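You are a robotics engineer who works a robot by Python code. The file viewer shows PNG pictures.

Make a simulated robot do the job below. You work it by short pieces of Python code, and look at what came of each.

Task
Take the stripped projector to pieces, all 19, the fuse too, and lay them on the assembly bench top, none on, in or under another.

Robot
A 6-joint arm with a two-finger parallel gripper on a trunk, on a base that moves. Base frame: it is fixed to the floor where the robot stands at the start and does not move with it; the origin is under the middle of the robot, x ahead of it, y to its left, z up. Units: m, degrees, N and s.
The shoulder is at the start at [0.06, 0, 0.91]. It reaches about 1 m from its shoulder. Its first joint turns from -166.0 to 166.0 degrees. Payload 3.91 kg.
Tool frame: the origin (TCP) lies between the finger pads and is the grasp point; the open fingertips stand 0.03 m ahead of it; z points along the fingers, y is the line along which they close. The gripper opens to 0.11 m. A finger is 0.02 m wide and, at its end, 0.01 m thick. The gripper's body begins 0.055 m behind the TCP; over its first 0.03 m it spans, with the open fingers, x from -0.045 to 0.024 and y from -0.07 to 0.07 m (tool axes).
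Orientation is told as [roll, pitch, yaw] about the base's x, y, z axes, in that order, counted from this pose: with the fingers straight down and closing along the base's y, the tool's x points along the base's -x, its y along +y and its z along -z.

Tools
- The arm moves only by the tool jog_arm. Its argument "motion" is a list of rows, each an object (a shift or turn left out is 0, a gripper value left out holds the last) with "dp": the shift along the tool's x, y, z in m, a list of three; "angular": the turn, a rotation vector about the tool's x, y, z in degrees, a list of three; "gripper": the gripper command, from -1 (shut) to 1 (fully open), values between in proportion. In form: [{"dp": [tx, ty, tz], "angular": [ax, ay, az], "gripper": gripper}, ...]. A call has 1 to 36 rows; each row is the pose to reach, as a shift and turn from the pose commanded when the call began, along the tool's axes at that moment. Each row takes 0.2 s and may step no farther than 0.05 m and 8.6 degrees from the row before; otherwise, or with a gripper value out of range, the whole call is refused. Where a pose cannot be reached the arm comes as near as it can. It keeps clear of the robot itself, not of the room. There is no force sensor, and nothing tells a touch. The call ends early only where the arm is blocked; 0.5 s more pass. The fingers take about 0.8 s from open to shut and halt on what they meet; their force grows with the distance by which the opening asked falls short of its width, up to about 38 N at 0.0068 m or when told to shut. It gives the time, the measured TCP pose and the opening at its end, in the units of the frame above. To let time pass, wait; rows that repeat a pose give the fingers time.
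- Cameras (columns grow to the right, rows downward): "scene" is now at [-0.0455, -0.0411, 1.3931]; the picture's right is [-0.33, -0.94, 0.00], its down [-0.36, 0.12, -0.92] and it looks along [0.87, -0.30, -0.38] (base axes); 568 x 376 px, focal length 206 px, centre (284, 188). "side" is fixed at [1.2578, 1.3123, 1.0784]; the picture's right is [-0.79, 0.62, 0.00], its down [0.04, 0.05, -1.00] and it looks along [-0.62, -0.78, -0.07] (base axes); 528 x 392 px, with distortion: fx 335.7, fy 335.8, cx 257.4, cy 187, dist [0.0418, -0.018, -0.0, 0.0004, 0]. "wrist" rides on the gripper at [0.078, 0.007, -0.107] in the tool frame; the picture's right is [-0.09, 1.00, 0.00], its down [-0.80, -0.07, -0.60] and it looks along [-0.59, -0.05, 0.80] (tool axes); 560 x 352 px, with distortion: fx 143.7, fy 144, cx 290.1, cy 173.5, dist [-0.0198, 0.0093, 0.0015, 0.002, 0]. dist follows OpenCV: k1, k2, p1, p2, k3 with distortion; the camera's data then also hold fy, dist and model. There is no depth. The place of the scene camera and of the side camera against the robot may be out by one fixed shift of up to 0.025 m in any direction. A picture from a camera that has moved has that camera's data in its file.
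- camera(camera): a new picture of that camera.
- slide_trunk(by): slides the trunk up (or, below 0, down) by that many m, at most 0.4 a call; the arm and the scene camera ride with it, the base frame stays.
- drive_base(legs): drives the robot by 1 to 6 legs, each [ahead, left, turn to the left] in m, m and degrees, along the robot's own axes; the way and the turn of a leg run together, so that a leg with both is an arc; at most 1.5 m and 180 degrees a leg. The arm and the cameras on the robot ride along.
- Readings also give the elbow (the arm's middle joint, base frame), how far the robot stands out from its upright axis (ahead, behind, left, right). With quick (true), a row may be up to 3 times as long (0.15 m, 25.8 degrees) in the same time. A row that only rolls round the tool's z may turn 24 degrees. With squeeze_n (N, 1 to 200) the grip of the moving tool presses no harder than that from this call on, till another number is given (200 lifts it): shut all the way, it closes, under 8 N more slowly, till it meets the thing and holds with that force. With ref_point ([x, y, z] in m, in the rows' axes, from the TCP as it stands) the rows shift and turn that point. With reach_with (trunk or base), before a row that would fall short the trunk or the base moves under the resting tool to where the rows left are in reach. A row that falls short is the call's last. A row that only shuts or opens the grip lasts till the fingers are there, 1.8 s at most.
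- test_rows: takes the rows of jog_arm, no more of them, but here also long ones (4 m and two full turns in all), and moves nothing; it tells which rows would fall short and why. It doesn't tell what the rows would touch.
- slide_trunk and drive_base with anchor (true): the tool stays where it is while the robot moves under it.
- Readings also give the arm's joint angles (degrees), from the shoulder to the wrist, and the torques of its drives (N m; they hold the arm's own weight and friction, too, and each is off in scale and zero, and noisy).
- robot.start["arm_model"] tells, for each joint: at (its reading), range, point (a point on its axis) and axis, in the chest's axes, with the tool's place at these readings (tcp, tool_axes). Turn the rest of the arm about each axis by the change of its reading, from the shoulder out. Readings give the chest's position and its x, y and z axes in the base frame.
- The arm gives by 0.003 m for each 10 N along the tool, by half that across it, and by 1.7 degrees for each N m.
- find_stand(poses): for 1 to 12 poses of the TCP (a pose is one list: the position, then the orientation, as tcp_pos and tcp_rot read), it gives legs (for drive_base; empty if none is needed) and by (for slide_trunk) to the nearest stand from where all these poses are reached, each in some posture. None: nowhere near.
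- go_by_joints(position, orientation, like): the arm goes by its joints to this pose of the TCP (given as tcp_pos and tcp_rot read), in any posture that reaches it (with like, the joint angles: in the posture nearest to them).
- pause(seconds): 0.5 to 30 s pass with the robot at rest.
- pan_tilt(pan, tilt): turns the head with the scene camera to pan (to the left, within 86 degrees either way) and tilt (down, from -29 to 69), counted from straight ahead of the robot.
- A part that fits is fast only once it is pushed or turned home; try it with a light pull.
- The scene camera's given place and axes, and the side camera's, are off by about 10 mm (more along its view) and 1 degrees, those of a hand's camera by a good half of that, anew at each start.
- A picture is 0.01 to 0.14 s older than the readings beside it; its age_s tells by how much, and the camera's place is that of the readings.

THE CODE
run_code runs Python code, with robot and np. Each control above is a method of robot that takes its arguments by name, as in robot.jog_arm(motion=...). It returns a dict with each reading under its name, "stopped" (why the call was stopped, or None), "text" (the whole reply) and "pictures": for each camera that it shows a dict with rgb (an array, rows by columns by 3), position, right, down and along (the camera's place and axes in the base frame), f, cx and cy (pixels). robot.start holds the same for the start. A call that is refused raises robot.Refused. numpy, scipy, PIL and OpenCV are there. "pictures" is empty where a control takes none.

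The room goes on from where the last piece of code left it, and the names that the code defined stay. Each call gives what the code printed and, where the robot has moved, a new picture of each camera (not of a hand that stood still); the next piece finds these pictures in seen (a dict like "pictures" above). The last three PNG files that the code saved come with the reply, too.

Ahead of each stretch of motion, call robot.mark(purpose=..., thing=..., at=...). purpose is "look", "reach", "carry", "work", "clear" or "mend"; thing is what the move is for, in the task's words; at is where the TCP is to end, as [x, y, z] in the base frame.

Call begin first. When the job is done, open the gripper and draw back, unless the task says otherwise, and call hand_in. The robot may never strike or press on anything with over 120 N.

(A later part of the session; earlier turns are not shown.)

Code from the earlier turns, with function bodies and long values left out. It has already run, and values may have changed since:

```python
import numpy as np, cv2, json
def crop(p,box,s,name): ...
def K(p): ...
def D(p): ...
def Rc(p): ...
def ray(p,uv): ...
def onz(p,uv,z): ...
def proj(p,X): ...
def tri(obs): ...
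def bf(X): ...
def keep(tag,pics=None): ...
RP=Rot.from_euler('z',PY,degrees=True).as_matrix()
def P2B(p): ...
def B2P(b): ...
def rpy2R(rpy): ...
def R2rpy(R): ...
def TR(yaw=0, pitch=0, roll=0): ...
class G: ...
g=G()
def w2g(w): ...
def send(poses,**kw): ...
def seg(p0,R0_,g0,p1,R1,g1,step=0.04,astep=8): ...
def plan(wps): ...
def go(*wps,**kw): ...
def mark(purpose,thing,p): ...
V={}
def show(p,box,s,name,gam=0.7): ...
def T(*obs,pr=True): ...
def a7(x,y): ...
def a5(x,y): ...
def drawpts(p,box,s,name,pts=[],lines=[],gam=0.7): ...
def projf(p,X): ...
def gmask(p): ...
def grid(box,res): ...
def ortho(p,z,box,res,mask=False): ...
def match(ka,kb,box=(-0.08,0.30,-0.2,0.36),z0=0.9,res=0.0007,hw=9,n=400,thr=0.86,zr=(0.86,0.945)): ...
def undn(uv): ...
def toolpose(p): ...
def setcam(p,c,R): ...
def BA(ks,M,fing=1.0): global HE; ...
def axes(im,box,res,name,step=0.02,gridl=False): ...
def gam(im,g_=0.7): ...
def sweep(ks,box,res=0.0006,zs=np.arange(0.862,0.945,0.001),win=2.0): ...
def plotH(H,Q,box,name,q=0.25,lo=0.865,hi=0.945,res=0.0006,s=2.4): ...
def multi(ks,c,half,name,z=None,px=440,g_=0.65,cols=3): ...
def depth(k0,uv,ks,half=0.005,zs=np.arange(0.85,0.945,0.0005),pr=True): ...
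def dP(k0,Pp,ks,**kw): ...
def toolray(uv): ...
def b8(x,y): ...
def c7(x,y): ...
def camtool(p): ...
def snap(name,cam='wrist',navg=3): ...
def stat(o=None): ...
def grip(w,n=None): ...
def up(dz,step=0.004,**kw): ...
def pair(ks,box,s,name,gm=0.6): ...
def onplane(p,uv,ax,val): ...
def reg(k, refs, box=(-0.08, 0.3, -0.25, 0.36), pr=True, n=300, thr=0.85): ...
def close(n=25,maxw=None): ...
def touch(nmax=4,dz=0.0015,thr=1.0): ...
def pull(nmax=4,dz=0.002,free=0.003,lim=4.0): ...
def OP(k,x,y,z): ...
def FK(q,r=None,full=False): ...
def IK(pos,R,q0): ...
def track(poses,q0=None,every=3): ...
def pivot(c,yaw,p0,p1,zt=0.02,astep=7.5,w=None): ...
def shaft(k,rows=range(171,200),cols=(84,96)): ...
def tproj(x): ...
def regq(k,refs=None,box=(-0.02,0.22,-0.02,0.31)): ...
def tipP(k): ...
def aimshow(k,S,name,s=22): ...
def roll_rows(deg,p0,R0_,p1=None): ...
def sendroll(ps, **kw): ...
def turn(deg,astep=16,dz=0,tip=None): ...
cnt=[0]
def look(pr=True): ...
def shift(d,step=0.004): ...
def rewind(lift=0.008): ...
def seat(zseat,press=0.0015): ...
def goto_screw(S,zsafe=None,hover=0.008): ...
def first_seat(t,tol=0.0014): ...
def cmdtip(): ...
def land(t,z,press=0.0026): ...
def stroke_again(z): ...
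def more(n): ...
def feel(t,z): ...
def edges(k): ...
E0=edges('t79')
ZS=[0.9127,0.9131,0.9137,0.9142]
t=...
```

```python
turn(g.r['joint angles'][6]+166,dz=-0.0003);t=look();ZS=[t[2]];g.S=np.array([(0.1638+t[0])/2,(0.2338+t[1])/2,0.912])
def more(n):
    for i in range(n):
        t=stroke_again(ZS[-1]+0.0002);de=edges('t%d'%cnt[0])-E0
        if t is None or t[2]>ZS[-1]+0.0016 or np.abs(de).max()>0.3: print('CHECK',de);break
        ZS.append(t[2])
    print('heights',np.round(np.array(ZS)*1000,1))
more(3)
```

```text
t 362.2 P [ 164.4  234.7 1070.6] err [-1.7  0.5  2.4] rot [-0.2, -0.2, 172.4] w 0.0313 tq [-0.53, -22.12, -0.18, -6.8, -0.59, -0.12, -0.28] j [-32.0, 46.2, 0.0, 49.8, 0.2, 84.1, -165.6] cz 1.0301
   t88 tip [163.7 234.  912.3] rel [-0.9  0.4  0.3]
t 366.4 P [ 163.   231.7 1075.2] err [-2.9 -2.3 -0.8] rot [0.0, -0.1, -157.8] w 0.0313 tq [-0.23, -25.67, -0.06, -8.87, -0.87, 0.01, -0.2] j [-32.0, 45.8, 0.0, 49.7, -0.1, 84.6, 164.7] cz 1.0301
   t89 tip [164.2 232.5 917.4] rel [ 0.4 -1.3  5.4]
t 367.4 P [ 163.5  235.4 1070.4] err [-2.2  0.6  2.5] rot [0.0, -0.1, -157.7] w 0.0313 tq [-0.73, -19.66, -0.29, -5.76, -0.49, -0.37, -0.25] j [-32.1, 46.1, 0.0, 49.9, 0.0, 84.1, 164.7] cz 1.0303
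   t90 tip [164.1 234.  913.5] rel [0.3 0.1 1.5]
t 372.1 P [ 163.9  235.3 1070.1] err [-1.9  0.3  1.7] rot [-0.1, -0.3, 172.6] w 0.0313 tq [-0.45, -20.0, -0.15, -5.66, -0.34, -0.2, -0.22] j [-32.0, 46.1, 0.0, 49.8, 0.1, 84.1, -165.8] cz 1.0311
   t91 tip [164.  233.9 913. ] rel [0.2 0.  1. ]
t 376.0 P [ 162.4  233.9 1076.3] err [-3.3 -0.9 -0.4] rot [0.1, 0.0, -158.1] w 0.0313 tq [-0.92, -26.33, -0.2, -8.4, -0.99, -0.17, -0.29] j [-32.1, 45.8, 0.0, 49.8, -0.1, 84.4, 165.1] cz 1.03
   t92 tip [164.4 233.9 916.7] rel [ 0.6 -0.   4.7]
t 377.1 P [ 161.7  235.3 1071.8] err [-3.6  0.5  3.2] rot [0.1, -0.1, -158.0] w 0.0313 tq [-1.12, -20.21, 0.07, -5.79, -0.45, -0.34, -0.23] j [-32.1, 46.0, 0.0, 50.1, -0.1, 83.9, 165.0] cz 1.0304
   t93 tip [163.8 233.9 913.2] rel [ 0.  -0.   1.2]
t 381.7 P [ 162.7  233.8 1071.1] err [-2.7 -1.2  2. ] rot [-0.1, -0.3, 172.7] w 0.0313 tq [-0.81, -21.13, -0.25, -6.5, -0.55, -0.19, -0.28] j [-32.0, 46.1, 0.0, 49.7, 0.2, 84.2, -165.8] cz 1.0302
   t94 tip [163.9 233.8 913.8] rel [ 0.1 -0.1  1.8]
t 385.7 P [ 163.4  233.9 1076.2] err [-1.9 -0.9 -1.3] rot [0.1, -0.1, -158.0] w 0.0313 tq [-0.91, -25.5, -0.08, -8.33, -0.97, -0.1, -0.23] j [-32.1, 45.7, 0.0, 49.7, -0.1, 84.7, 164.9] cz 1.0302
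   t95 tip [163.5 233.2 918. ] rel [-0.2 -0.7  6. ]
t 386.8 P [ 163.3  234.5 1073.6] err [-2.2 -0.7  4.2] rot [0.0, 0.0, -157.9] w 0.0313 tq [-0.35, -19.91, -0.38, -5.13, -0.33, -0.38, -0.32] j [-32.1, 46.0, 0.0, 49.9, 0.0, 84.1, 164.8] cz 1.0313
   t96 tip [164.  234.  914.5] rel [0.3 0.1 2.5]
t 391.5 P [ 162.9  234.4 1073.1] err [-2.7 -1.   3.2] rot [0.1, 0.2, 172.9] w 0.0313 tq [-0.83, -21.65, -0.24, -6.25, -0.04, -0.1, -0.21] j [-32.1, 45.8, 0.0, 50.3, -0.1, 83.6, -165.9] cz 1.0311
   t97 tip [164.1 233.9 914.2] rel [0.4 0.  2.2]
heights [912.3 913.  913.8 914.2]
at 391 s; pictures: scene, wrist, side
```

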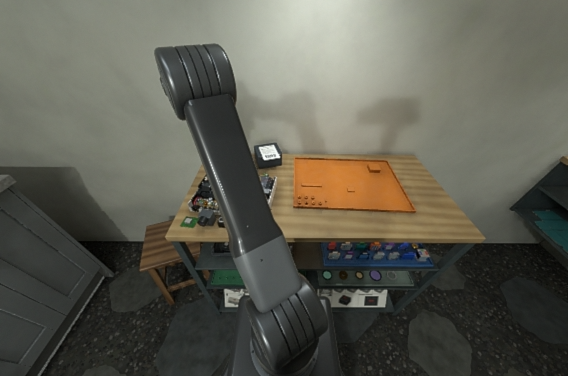

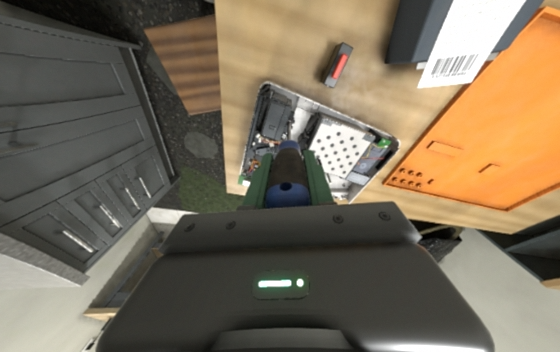

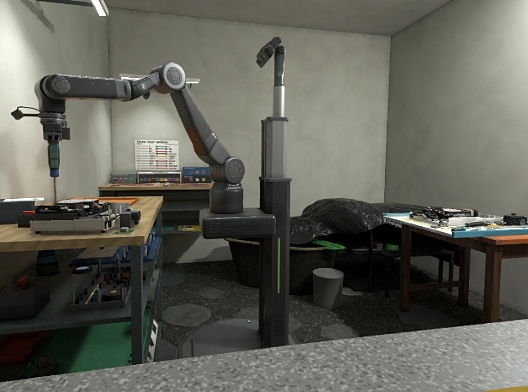

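```python
mark('carry','screwdriver',[0.0645,-0.643,0.867])
go({'p':B2P(g.pos)+[0,0,0.01],'step':0.005},{'p':B2P(g.pos)+[0,0,0.04],'step':0.015})
Rd=TR(6.8,-87.0);CD=np.array([0.0672,-0.6421,0.8664])
# unwind the wrist on the way
y0=np.degrees(np.arctan2(-(RP.T@g.R)[1,0],-(RP.T@g.R)[0,0]));print(y0)
ps=plan([{'p':[0.13,0.08,1.115],'R':TR(140),'astep':20,'step':0.06},{'p':[0.09,-0.10,1.115],'R':TR(60),'astep':20,'step':0.06},{'p':[0.065,-0.28,1.115],'R':TR(2),'astep':20,'step':0.06}])
q=track(ps,every=3)
ps2=seg(*ps[-1],P2B([0.062,-0.36,1.10]),TR(2,-12),g.grip);ps2+=seg(*ps2[-1],P2B([0.06,-0.54,1.03]),TR(5,-52),g.grip);ps2+=seg(*ps2[-1],P2B(CD+[0,0,0.055]),Rd,g.grip);ps2+=seg(*ps2[-1],P2B(CD+[0,0,0.014]),Rd,g.grip,step=0.02)
track(ps2,q,every=4);print([round(B2P(p_+R_[:,2]*0.158)[2],3) for p_,R_,_ in ps2])
sendroll(ps,quick=True);stat(send(ps2))
p=snap('v12');show(p,(220,110,360,230),8,'a.png',0.6)
```

```text
t 392.8 P [ 163.3  235.4 1107.7] err [-2.3 -0.  -2.2] rot [-0.3, 0.1, 172.9] w 0.0313 tq [-0.86, -25.23, -0.06, -9.04, -0.9, 0.07, -0.24] j [-32.1, 44.9, 0.0, 46.0, 0.2, 88.9, -165.9] cz 1.0298
-153.52246083605152
0 [ -30.   41.    0.   52.    0.   87. -152.] 0.0 wrist [ 157.  197. 1316.] elbow [-164.   27. 1386.]
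3 [ -22.   31.    0.   68.    0.   81. -110.] 0.0 wrist [ 130.   80. 1320.] elbow [-204.  -37. 1425.]
6 [ -8.  22.   0.  80.   0.  78. -63.] 0.0 wrist [ 100.  -55. 1320.] elbow [-245.  -92. 1447.]
9 [  8.  19.   0.  84.   0.  77. -31.] 0.0 wrist [  77. -190. 1320.] elbow [-261. -126. 1452.]
11 [ 20.  21.   0.  82.   0.  77. -14.] 0.0 wrist [  65. -280. 1320.] elbow [-254. -147. 1450.]
0 [ 24.  20.   0.  83.   1.  72. -18.] 0.0 wrist [  50. -307. 1314.] elbow [-258. -154. 1450.]
4 [ 43.  23.   0.  85.  19.  52. -46.] 0.0 wrist [ -26. -425. 1262.] elbow [-255. -195. 1445.]
8 [ 64.  37.   0.  78.  60.  52. -94.] 0.0 wrist [-101. -554. 1156.] elbow [-234. -304. 1405.]
12 [  75.   60.    0.   67.   92.   71. -126.] 0.0 wrist [-135. -644.  979.] elbow [-221. -446. 1288.]
16 [  77.   71.    0.   60.   98.   77. -132.] 0.0 wrist [-136. -666.  891.] elbow [-214. -490. 1216.]
[np.float64(0.952), np.float64(0.949), np.float64(0.945), np.float64(0.939), np.float64(0.934), np.float64(0.931), np.float64(0.93), np.float64(0.931), np.float64(0.933), np.float64(0.927), np.float64(0.922), np.float64(0.919), np.float64(0.916), np.float64(0.913), np.float64(0.899), np.float64(0.886), np.float64(0.872)]
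t 396.3 P [  64.1 -281.1 1115. ] err [-0.9 -1.1  0. ] rot [-0.2, -0.2, -31.6] w 0.0313 tq [-0.81, -15.68, -0.13, -8.24, -0.97, 0.04, -0.18] j [20.4, 20.4, 0.0, 82.6, -0.1, 76.7, -13.9] cz 1.0301
t 400.2 P [  66.  -645.6  878.6] err [-1.2 -3.5 -1.8] rot [4.1, -87.1, -31.2] w 0.0313 tq [-0.91, -29.2, 0.02, -5.06, 1.13, 0.8, -0.18] j [77.3, 71.3, 0.0, 60.5, 97.6, 77.2, -132.1] cz 1.0297
at 400 s; pictures: scene, wrist, side, a.png
```

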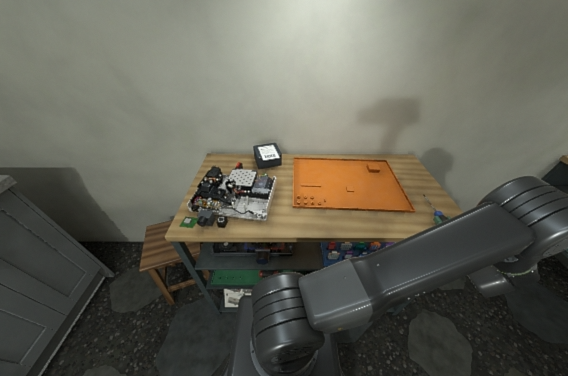

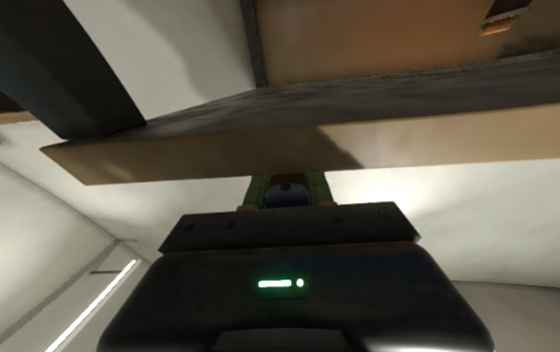

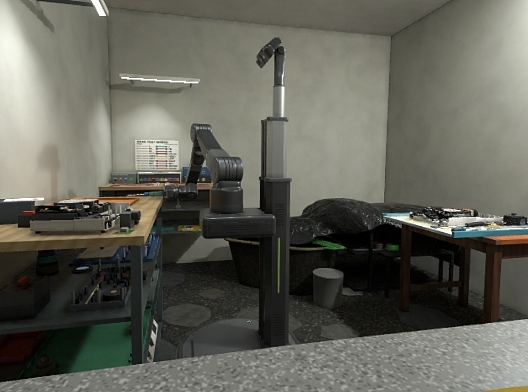

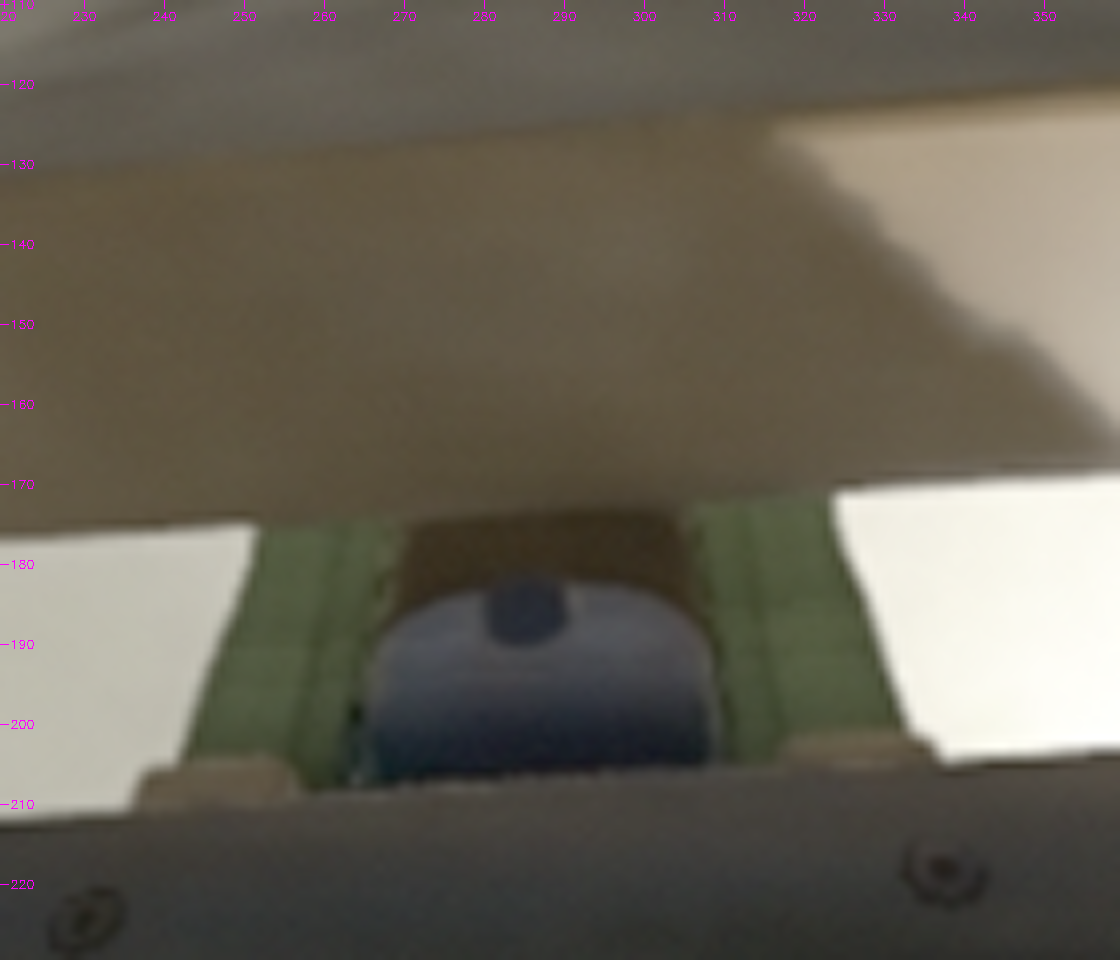

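```python
go({'p':CD+[0,0,0.0015],'step':0.005})
t0=g.r['joint torques'][1]
for i in range(3):
    up(-0.0012)
    if g.r['joint torques'][1]-t0>1.0: break
snap('v13');g.drv=(g.pos.copy(),g.R.copy(),camtool(V['v13']))
mark('clear','screwdriver',[0.06,-0.62,0.95])
grip(0.048,200)
go({'p':B2P(g.pos)+[-0.002,0,0.03],'step':0.015},{'p':[0.07,-0.63,0.95],'R':TR(6,-45)},{'p':[0.08,-0.60,0.98],'R':TR(4,-20)})
p=snap('v14');show(p,(200,70,360,210),7,'a.png',0.7)
```

```text
t 401.2 P [  66.7 -644.9  868.1] err [-0.5 -2.8  0.2] rot [4.5, -87.1, -31.4] w 0.0313 tq [-0.14, -28.61, 0.11, -4.82, 1.13, 0.89, -0.28] j [77.2, 72.6, 0.0, 59.8, 97.8, 77.2, -132.8] cz 1.0297
t 401.6 P [  64.6 -644.8  865.9] err [-2.6 -2.7 -0.8] rot [4.9, -87.1, -31.8] w 0.0313 tq [-0.51, -29.04, -0.05, -4.85, 1.27, 0.94, -0.28] j [77.3, 72.6, 0.0, 60.0, 97.8, 77.3, -133.0] cz 1.0297
t 402.1 P [  64.5 -644.7  865.4] err [-2.7 -2.6 -0.1] rot [3.9, -87.1, -30.8] w 0.0313 tq [0.38, -26.75, 0.15, -4.44, 0.71, 0.53, -0.25] j [77.3, 72.7, 0.0, 60.0, 97.8, 77.4, -133.1] cz 1.0298
t 402.9 P [  65.9 -645.   864.3] err [-1.3 -2.9 -1.2] rot [5.0, -87.0, -32.1] w 0.048 tq [-0.65, -28.89, -0.08, -4.36, 1.1, 0.78, -0.29] j [77.3, 72.8, 0.0, 59.9, 97.8, 77.4, -133.1] cz 1.0297
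t 405.9 P [  78.  -603.7  979.8] err [-2.  -3.7 -0.2] rot [-0.1, -20.0, -29.9] w 0.048 tq [-0.52, -24.38, 0.16, -7.38, -0.52, -0.23, -0.22] j [55.4, 47.4, 0.0, 61.9, 17.9, 58.8, -58.4] cz 1.0297
at 406 s; pictures: scene, wrist, side, a.png
```

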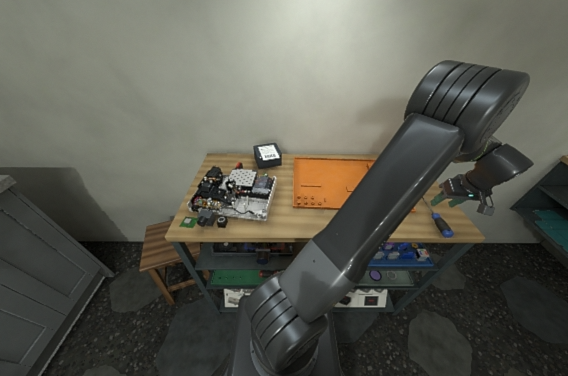

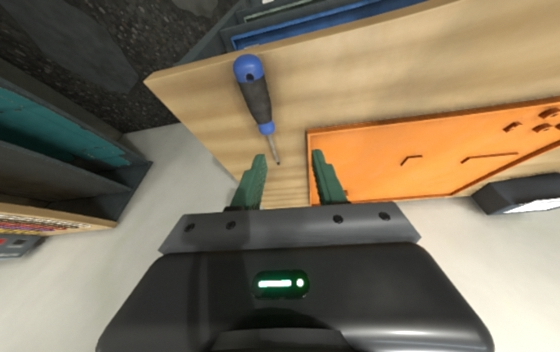

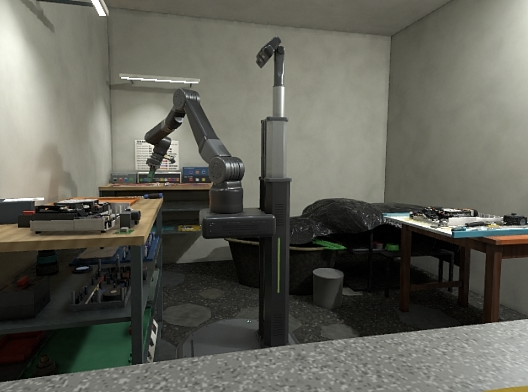

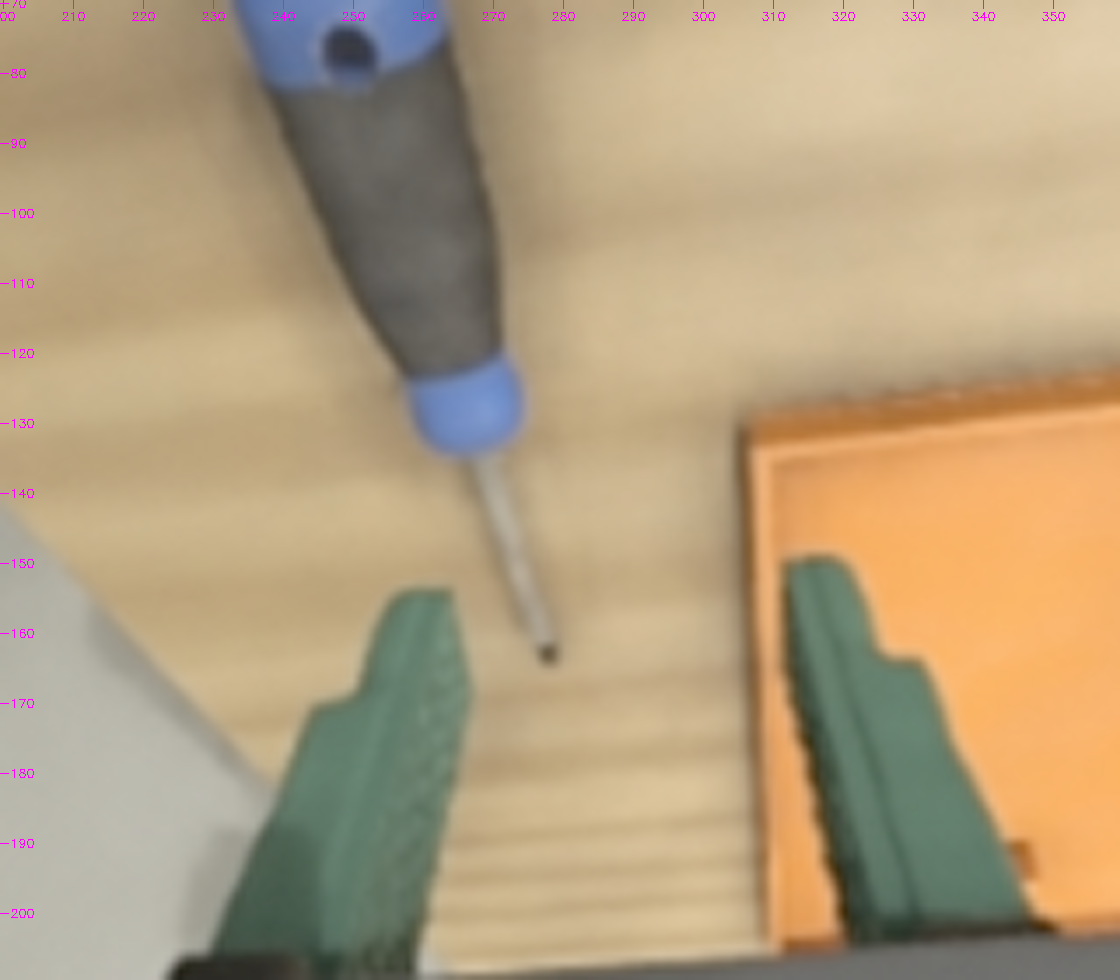

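```python
REF2=['w1','w2','w3','w4','l4','k1','m4','d1','e1']
def lookf(k=None):
    cnt[0]+=1;k=k or 't%d'%cnt[0];snap(k,navg=2);g.k=k;t=reg(k,REF2,box=(-0.02,0.22,-0.02,0.31),n=120,pr=False);print('  ',k,'tcp',(t*1000).round(1),'cmd',(B2P(g.pos)*1000).round(1));return t
mark('reach','screw',[0.075,0.203,0.928])
go({'p':[0.08,-0.45,1.0],'R':TR(0,0),'w':0.03},{'p':[0.077,0.12,0.995],'w':0.016,'step':0.048},{'p':[0.077,0.204,0.975]},{'p':[0.077,0.204,0.94],'step':0.018})
t=lookf();show(V[g.k],(240,105,340,185),12,'a.png',0.6)
```

```text
t 411.2 P [ 75.8 201.9 938.8] err [-1.2 -2.1 -1.2] rot [-0.1, 0.0, -33.6] w 0.016 tq [-0.49, -22.14, -0.22, -6.13, -0.64, 0.08, -0.28] j [-35.5, 43.2, 0.0, 78.6, -0.2, 58.2, 44.0] cz 1.0304
   t98 tcp [ 77.  201.4 939.3] cmd [ 77. 204. 940.]
at 411 s; pictures: scene, wrist, side, a.png
```

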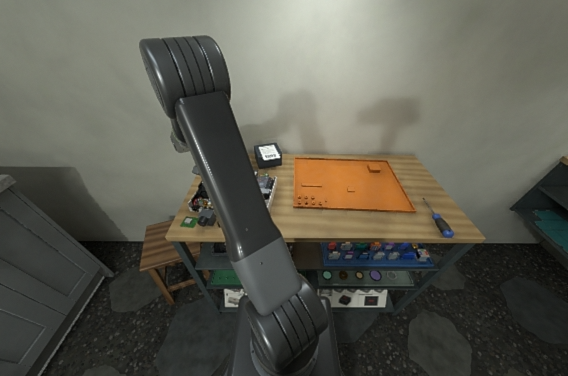

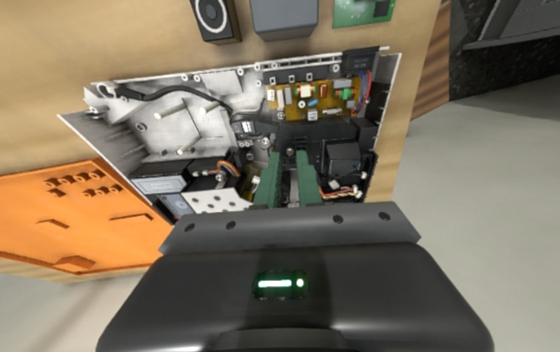

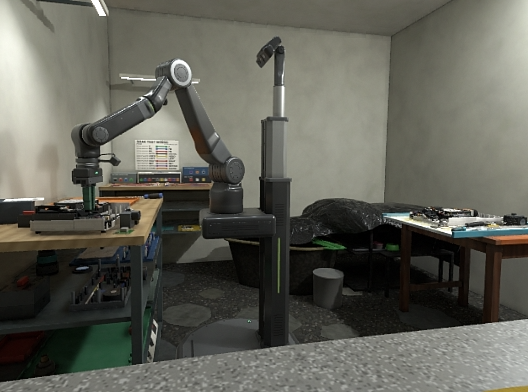

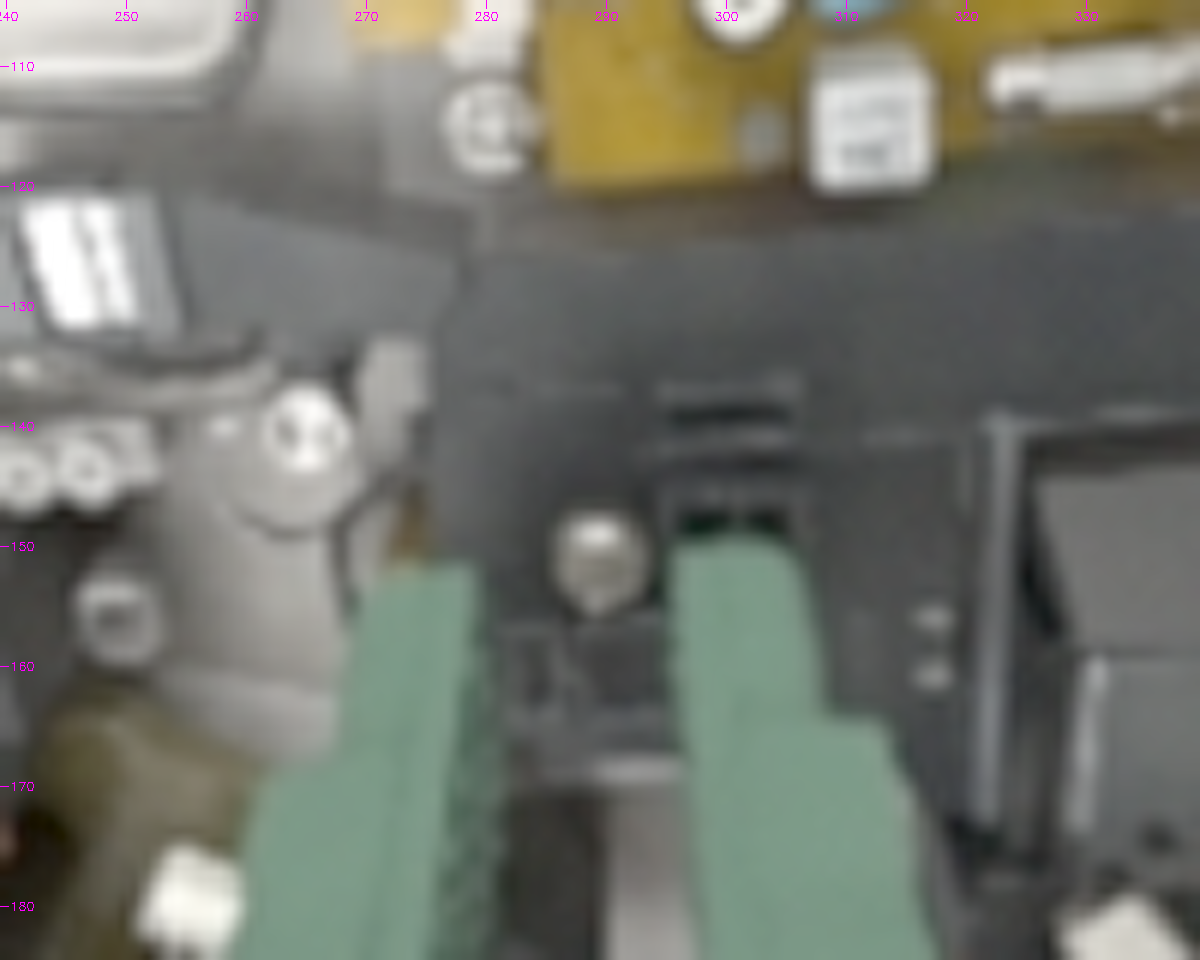

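```python
def descend(t,tg,step=0.004,extra=2):
    tq0=g.r['joint torques'][1];b=B2P(g.pos)+np.array(tg)-t
    go({'p':[b[0],b[1],max(b[2]+0.004,B2P(g.pos)[2]-0.004)],'step':0.006},{'p':b,'step':step})
    for i in range(extra):
        if g.r['joint torques'][1]-tq0>1.0: break
        up(-0.0012)
descend(t,[0.075,0.2029,0.9268],extra=1)
mark('work','screw',[0.075,0.203,0.945])
close(12,0.012);snap('s1')
if g.r['grip_width']>0.003:
    go({'p':B2P(g.pos)+[0,0,0.006],'step':0.002})
snap('s2');pair(['s1','s2'],(260,130,320,185),12,'a.png')
```

```text
t 412.3 P [ 73.8 203.8 927.9] err [-1.2 -1.7  0.4] rot [-0.1, 0.0, -33.6] w 0.016 tq [-0.33, -21.95, -0.16, -5.64, -0.49, -0.09, -0.32] j [-36.0, 44.2, 0.0, 79.2, -0.2, 56.7, 44.5] cz 1.0305
t 412.6 P [ 73.8 203.7 927.9] err [-1.2 -1.8  1.6] rot [0.0, -0.1, -33.6] w 0.016 tq [0.37, -19.87, -0.18, -4.26, -0.72, 0.17, -0.27] j [-35.9, 44.2, 0.0, 79.3, -0.1, 56.5, 44.4] cz 1.0305
t 414.4 P [ 73.4 203.4 927.1] err [-1.6 -2.1  0.8] rot [0.0, 0.0, -33.6] w 0.0081 tq [-0.62, -20.09, -0.18, -6.15, -0.45, -0.69, -0.22] j [-35.8, 44.2, 0.0, 79.2, 0.0, 56.6, 44.2] cz 1.0305
t 415.3 P [ 73.  204.6 931.8] err [-2.  -0.9 -0.5] rot [0.0, 0.0, -33.6] w 0.0081 tq [-0.71, -22.69, 0.12, -6.74, -0.5, -0.02, -0.28] j [-35.9, 43.8, 0.0, 79.1, -0.1, 57.1, 44.3] cz 1.03
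at 415 s; pictures: scene, wrist, side, a.png
```

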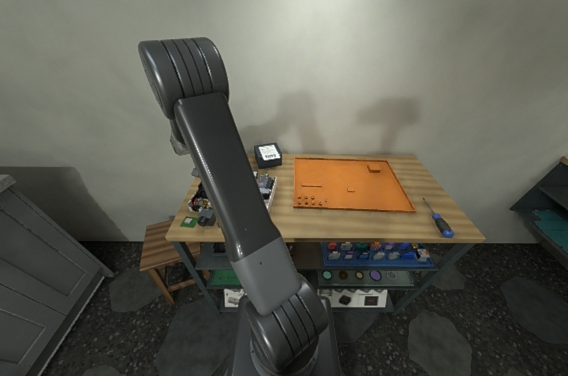

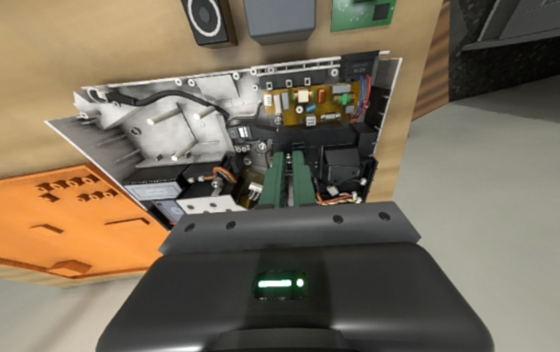

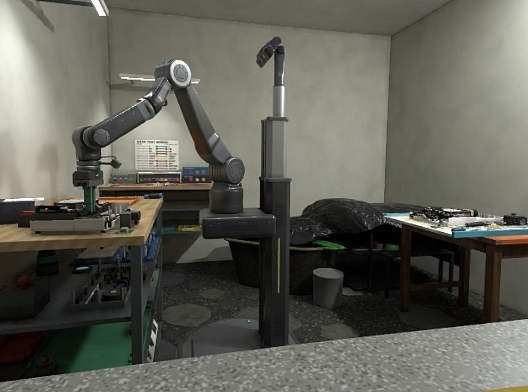

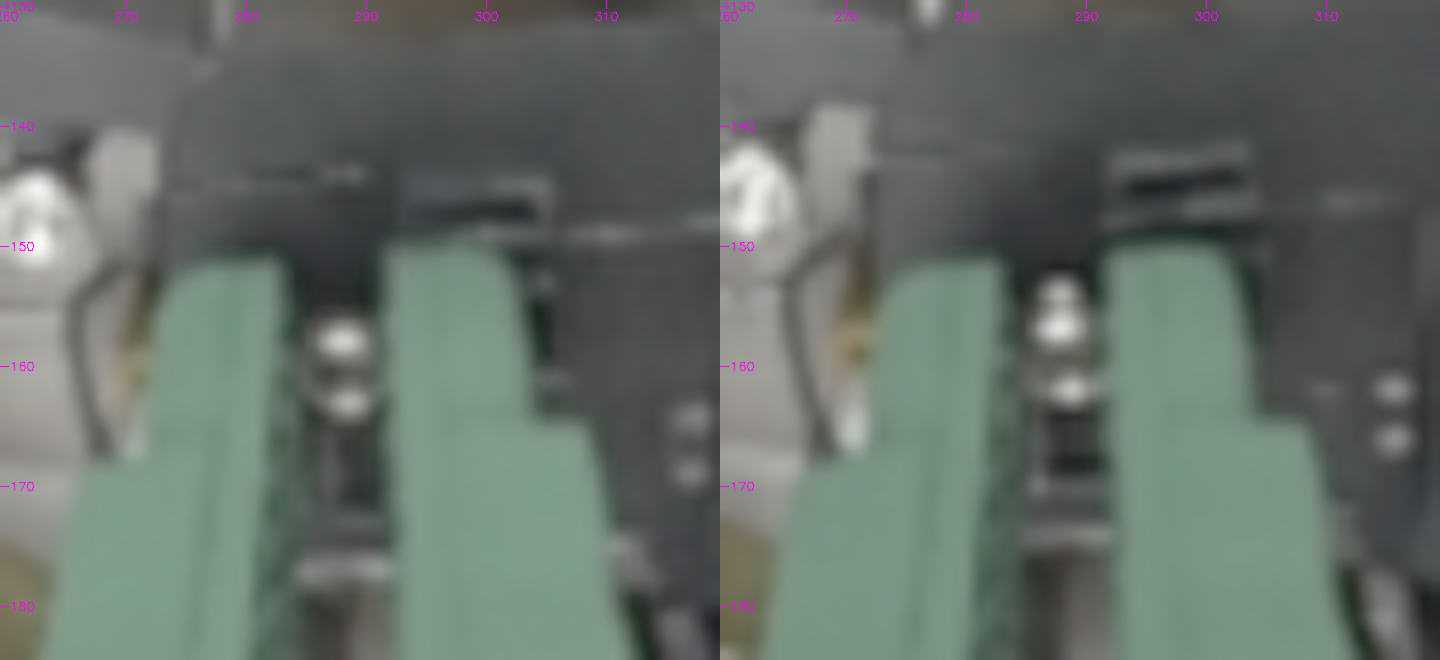

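```python
mark('carry','screw',[0.03,-0.046,0.89])
go({'p':B2P(g.pos)+[0,0,0.012],'step':0.004},{'p':[0.07,0.2,0.985],'step':0.02},{'p':[0.04,0.0,0.985]},{'p':[0.033,-0.044,0.955]},{'p':[0.033,-0.044,0.915],'step':0.02})
p=snap('s3');show(p,(260,130,320,185),14,'a.png')
q=snap('s3s','side',6);show(q,(105,190,145,230),18,'b.png')
```

```text
t 419.7 P [ 30.3 -44.8 913.7] err [-2.7 -0.8 -1.3] rot [0.0, 0.1, -33.6] w 0.0081 tq [0.05, -16.92, -0.01, -4.24, -0.45, -0.08, -0.3] j [-12.7, 32.2, 0.0, 105.8, 0.0, 41.9, 21.1] cz 1.0315
at 420 s; pictures: scene, wrist, side, a.png, b.png
```

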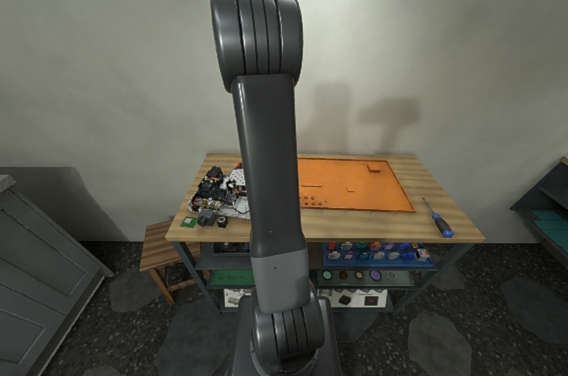

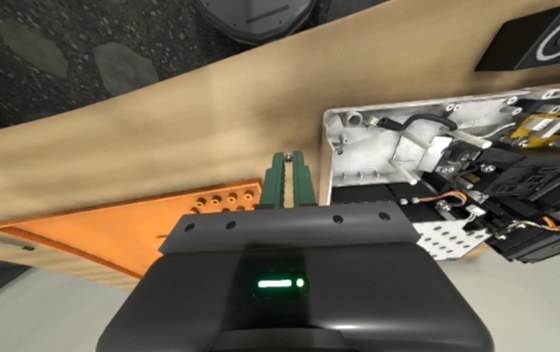

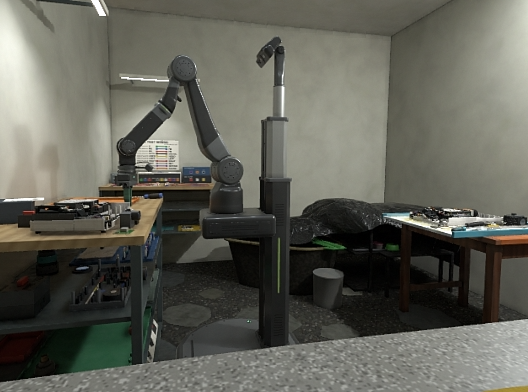

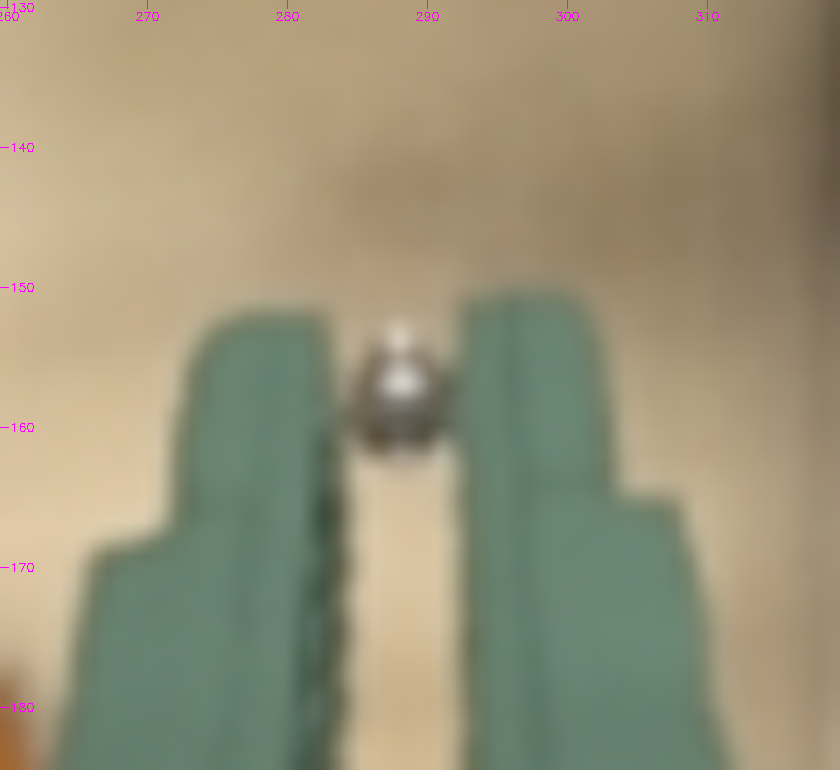

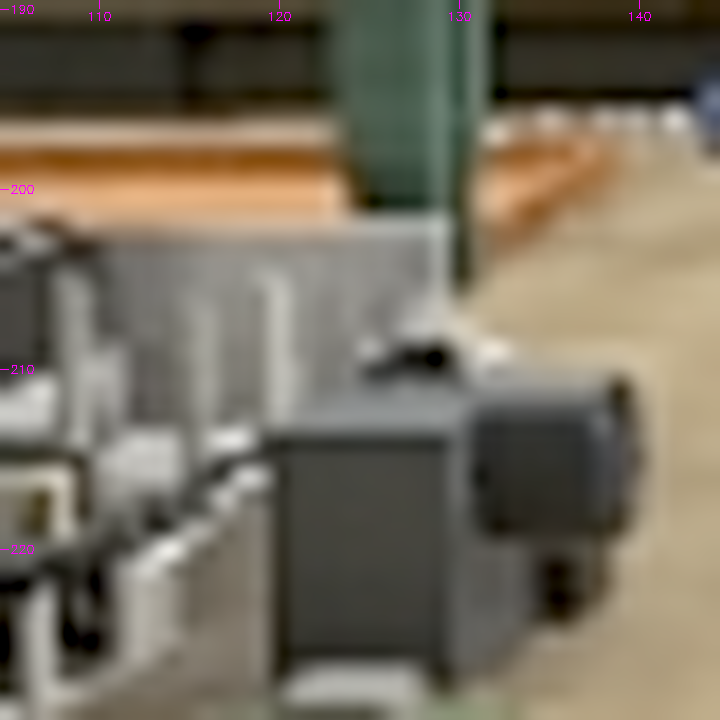

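```python
go({'p':[0.033,-0.044,0.8935],'step':0.008})
t0=g.r['joint torques'][1]
for i in range(4):
    up(-0.0015)
    if g.r['joint torques'][1]-t0>0.9: break
snap('s4')
mark('clear','screw',[0.033,-0.044,0.95])
grip(0.02,200)
go({'p':[0.033,-0.044,0.945],'step':0.025})
p=snap('s5');pair(['s4','s5'],(255,115,325,185),10,'a.png')
```

```text
t 420.7 P [ 30.5 -45.3 892.4] err [-2.5 -1.3 -1.1] rot [0.0, 0.1, -33.6] w 0.0081 tq [-0.28, -16.99, -0.29, -3.93, -0.38, -0.11, -0.29] j [-12.6, 34.9, 0.0, 106.6, 0.0, 38.4, 21.0] cz 1.0315
t 421.4 P [ 32.7 -43.1 891.8] err [-0.3  0.9 -0.2] rot [0.0, 0.1, -33.6] w 0.0081 tq [-0.6, -17.0, -0.03, -3.98, -0.45, 0.07, -0.25] j [-12.6, 35.1, 0.0, 106.5, 0.0, 38.3, 21.1] cz 1.0315
t 421.7 P [ 30.9 -44.8 890.4] err [-2.1 -0.8 -0.1] rot [0.0, 0.1, -33.6] w 0.0081 tq [-0.97, -17.65, -0.03, -3.66, -0.55, -0.09, -0.22] j [-12.7, 35.1, 0.0, 106.7, 0.0, 38.0, 21.1] cz 1.0315
t 422.2 P [ 30.5 -45.8 889.5] err [-2.5 -1.8  0.5] rot [0.0, 0.0, -33.6] w 0.0082 tq [-1.27, -15.08, -0.16, -3.0, -0.27, -0.11, -0.29] j [-12.6, 35.3, 0.0, 106.8, 0.0, 37.8, 21.1] cz 1.0316
t 423.0 P [ 30.1 -45.2 889.4] err [-2.9 -1.2  0.4] rot [0.0, 0.1, -33.6] w 0.0203 tq [-0.42, -16.67, -0.12, -3.88, -0.41, 0.02, -0.28] j [-12.7, 35.4, 0.0, 106.8, -0.1, 37.7, 21.2] cz 1.0315
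t 424.0 P [ 31.5 -44.  945.3] err [-1.5 -0.   0.3] rot [0.0, 0.0, -33.6] w 0.0203 tq [-1.11, -14.98, -0.22, -5.16, -0.58, -0.02, -0.21] j [-12.8, 28.5, 0.0, 104.3, -0.1, 47.1, 21.3] cz 1.0315
at 424 s; pictures: scene, wrist, side, a.png
```

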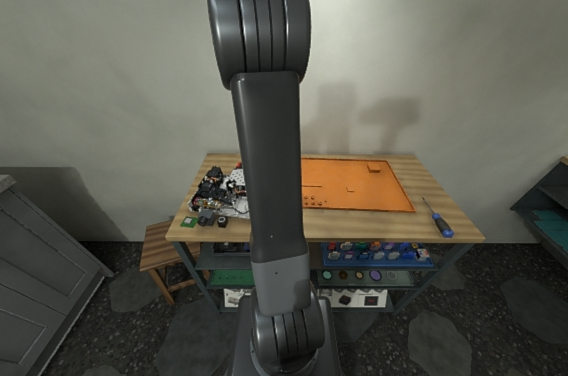

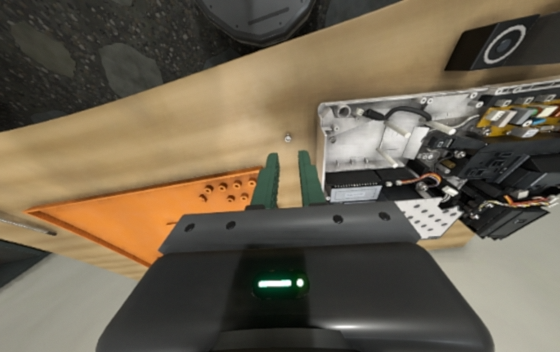

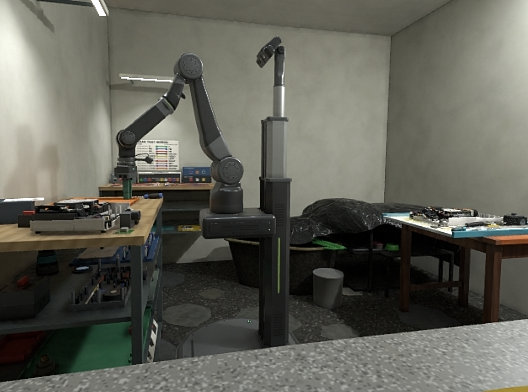

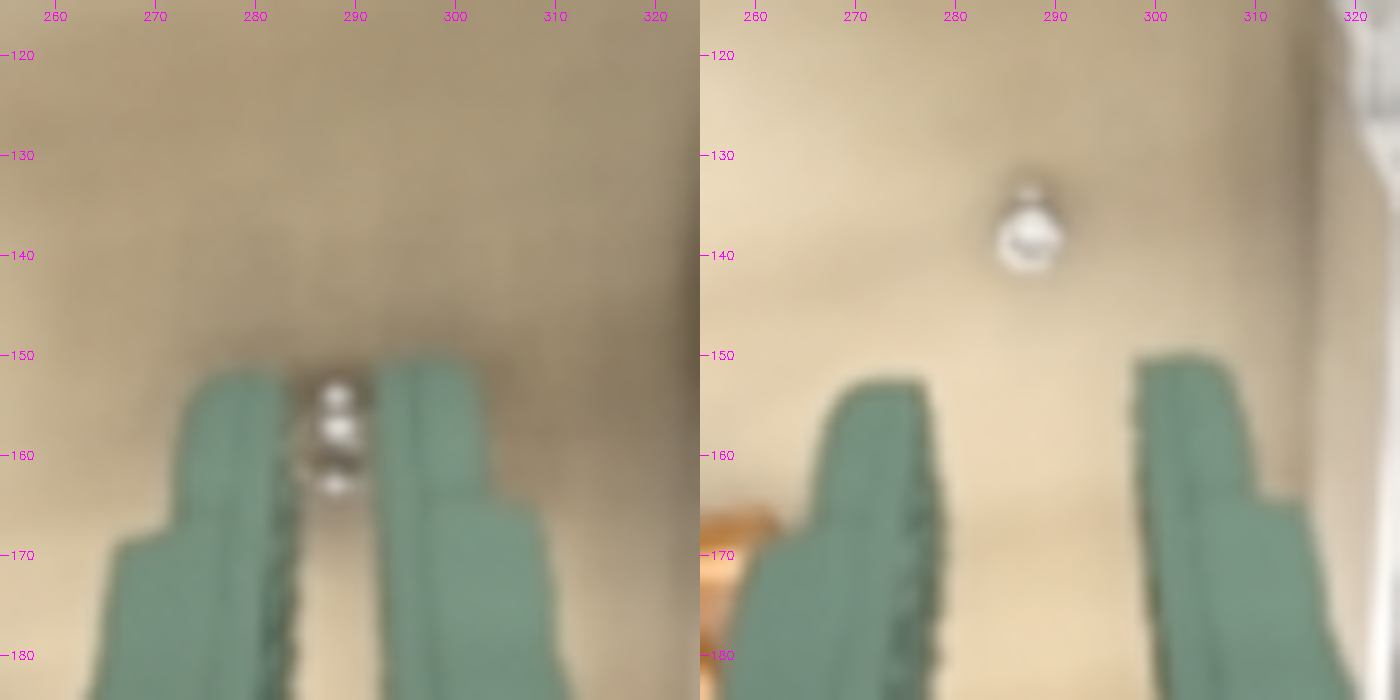

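```python
mark('reach','screw',[0.0628,0.171,0.917])
go({'p':[0.04,-0.01,0.975],'R':TR(15),'w':0.016},{'p':[0.064,0.165,0.975],'R':TR(88)},{'p':[0.064,0.173,0.932],'R':TR(90),'step':0.018})
t=lookf();show(V[g.k],(225,95,355,195),10,'a.png',0.6)
zs=np.arange(0.87,0.91,0.0005)
multi(['t98','s2','l4',g.k],[0.06,0.175,0.886],0.025,'b.png',px=380,cols=4,g_=0.6)
```

```text
t 427.5 P [ 61.6 172.3 932. ] err [-2.4 -0.7  0. ] rot [0.0, 0.2, 56.2] w 0.0161 tq [-1.19, -20.39, -0.09, -6.36, -0.71, -0.1, -0.21] j [-34.2, 41.1, 0.0, 84.5, -0.2, 54.3, -47.1] cz 1.0302
   t99 tcp [ 63.3 171.8 930.9] cmd [ 64. 173. 932.]
at 427 s; pictures: scene, wrist, side, a.png, b.png
```

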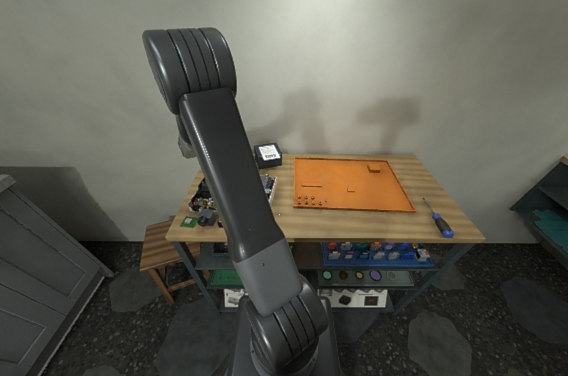

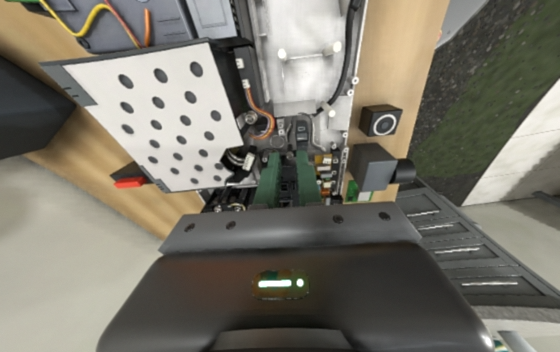

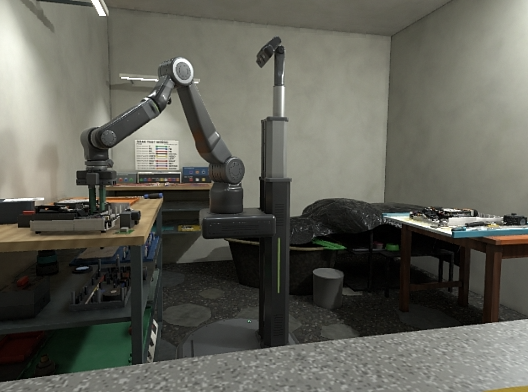

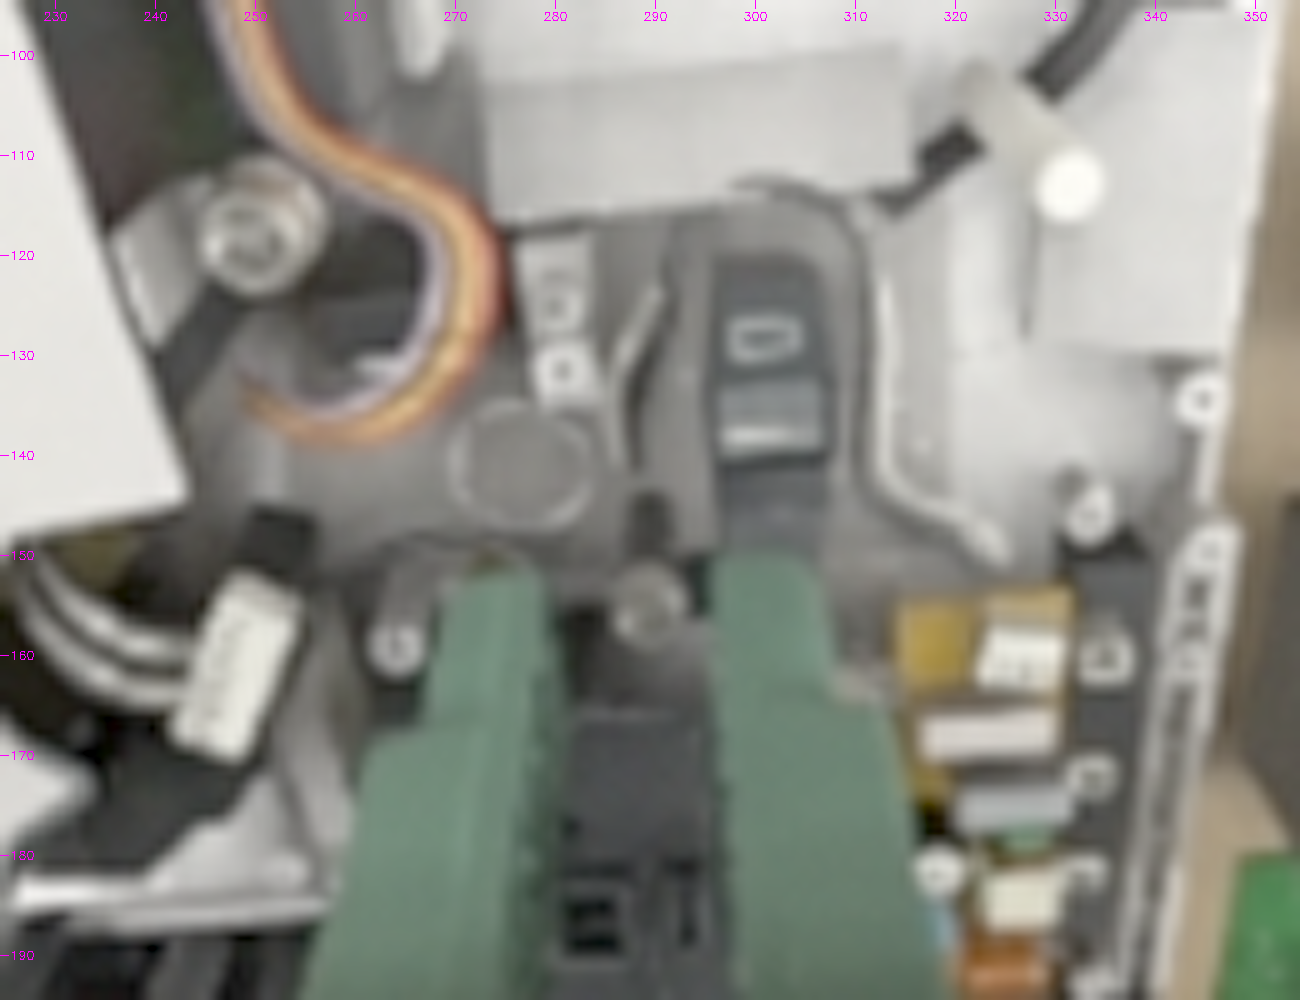

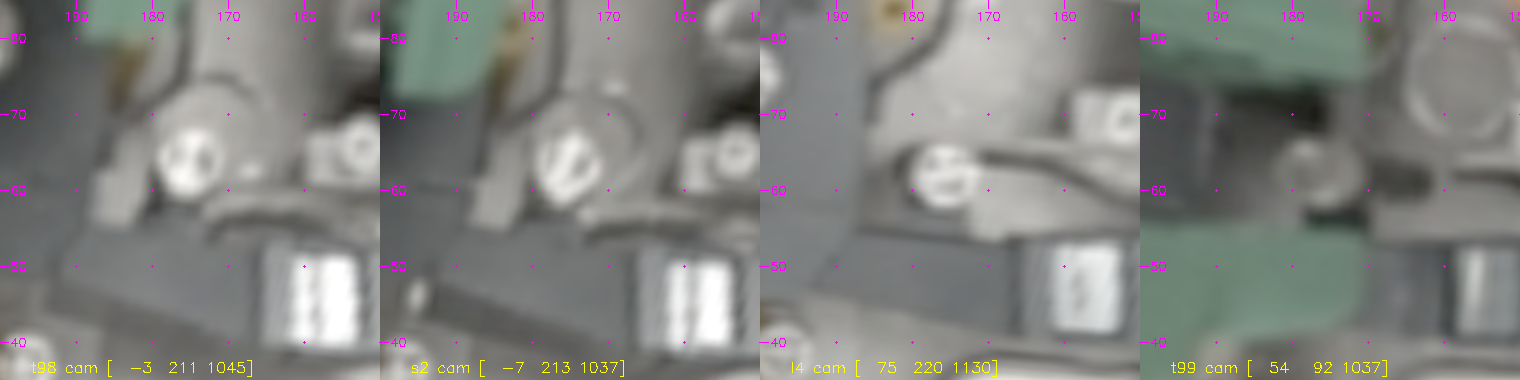

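```python
descend(t,[0.0624,0.172,0.9165],extra=0)
mark('work','screw',[0.0624,0.172,0.935])
close(12,0.012);snap('s1')
if g.r['grip_width']>0.003:
    go({'p':B2P(g.pos)+[0,0,0.006],'step':0.002})
snap('s2');pair(['s1','s2'],(260,130,320,185),12,'a.png')
```

```text
t 428.5 P [ 60.7 174.2 918.2] err [-2.4  1.1  0.6] rot [-0.1, 0.1, 56.2] w 0.0162 tq [0.16, -19.66, -0.19, -4.04, -0.5, 0.14, -0.31] j [-34.4, 42.3, 0.0, 85.0, -0.1, 52.5, -46.9] cz 1.0303
t 429.6 P [ 61.3 171.9 918.4] err [-1.8 -1.2  0.8] rot [0.1, -0.1, 56.4] w 0.0081 tq [-0.04, -18.6, 0.05, -4.86, -0.55, 0.0, -0.24] j [-34.2, 42.4, 0.0, 84.8, 0.4, 52.8, -47.6] cz 1.0302
t 431.1 P [ 61.8 171.1 922.9] err [-1.3 -2.  -0.7] rot [0.2, -0.2, 56.4] w 0.0009 tq [-0.51, -21.23, -0.16, -5.55, -0.65, -0.08, -0.26] j [-34.0, 41.8, 0.0, 84.8, 0.3, 53.5, -47.6] cz 1.0302
at 431 s; pictures: scene, wrist, side, a.png
```

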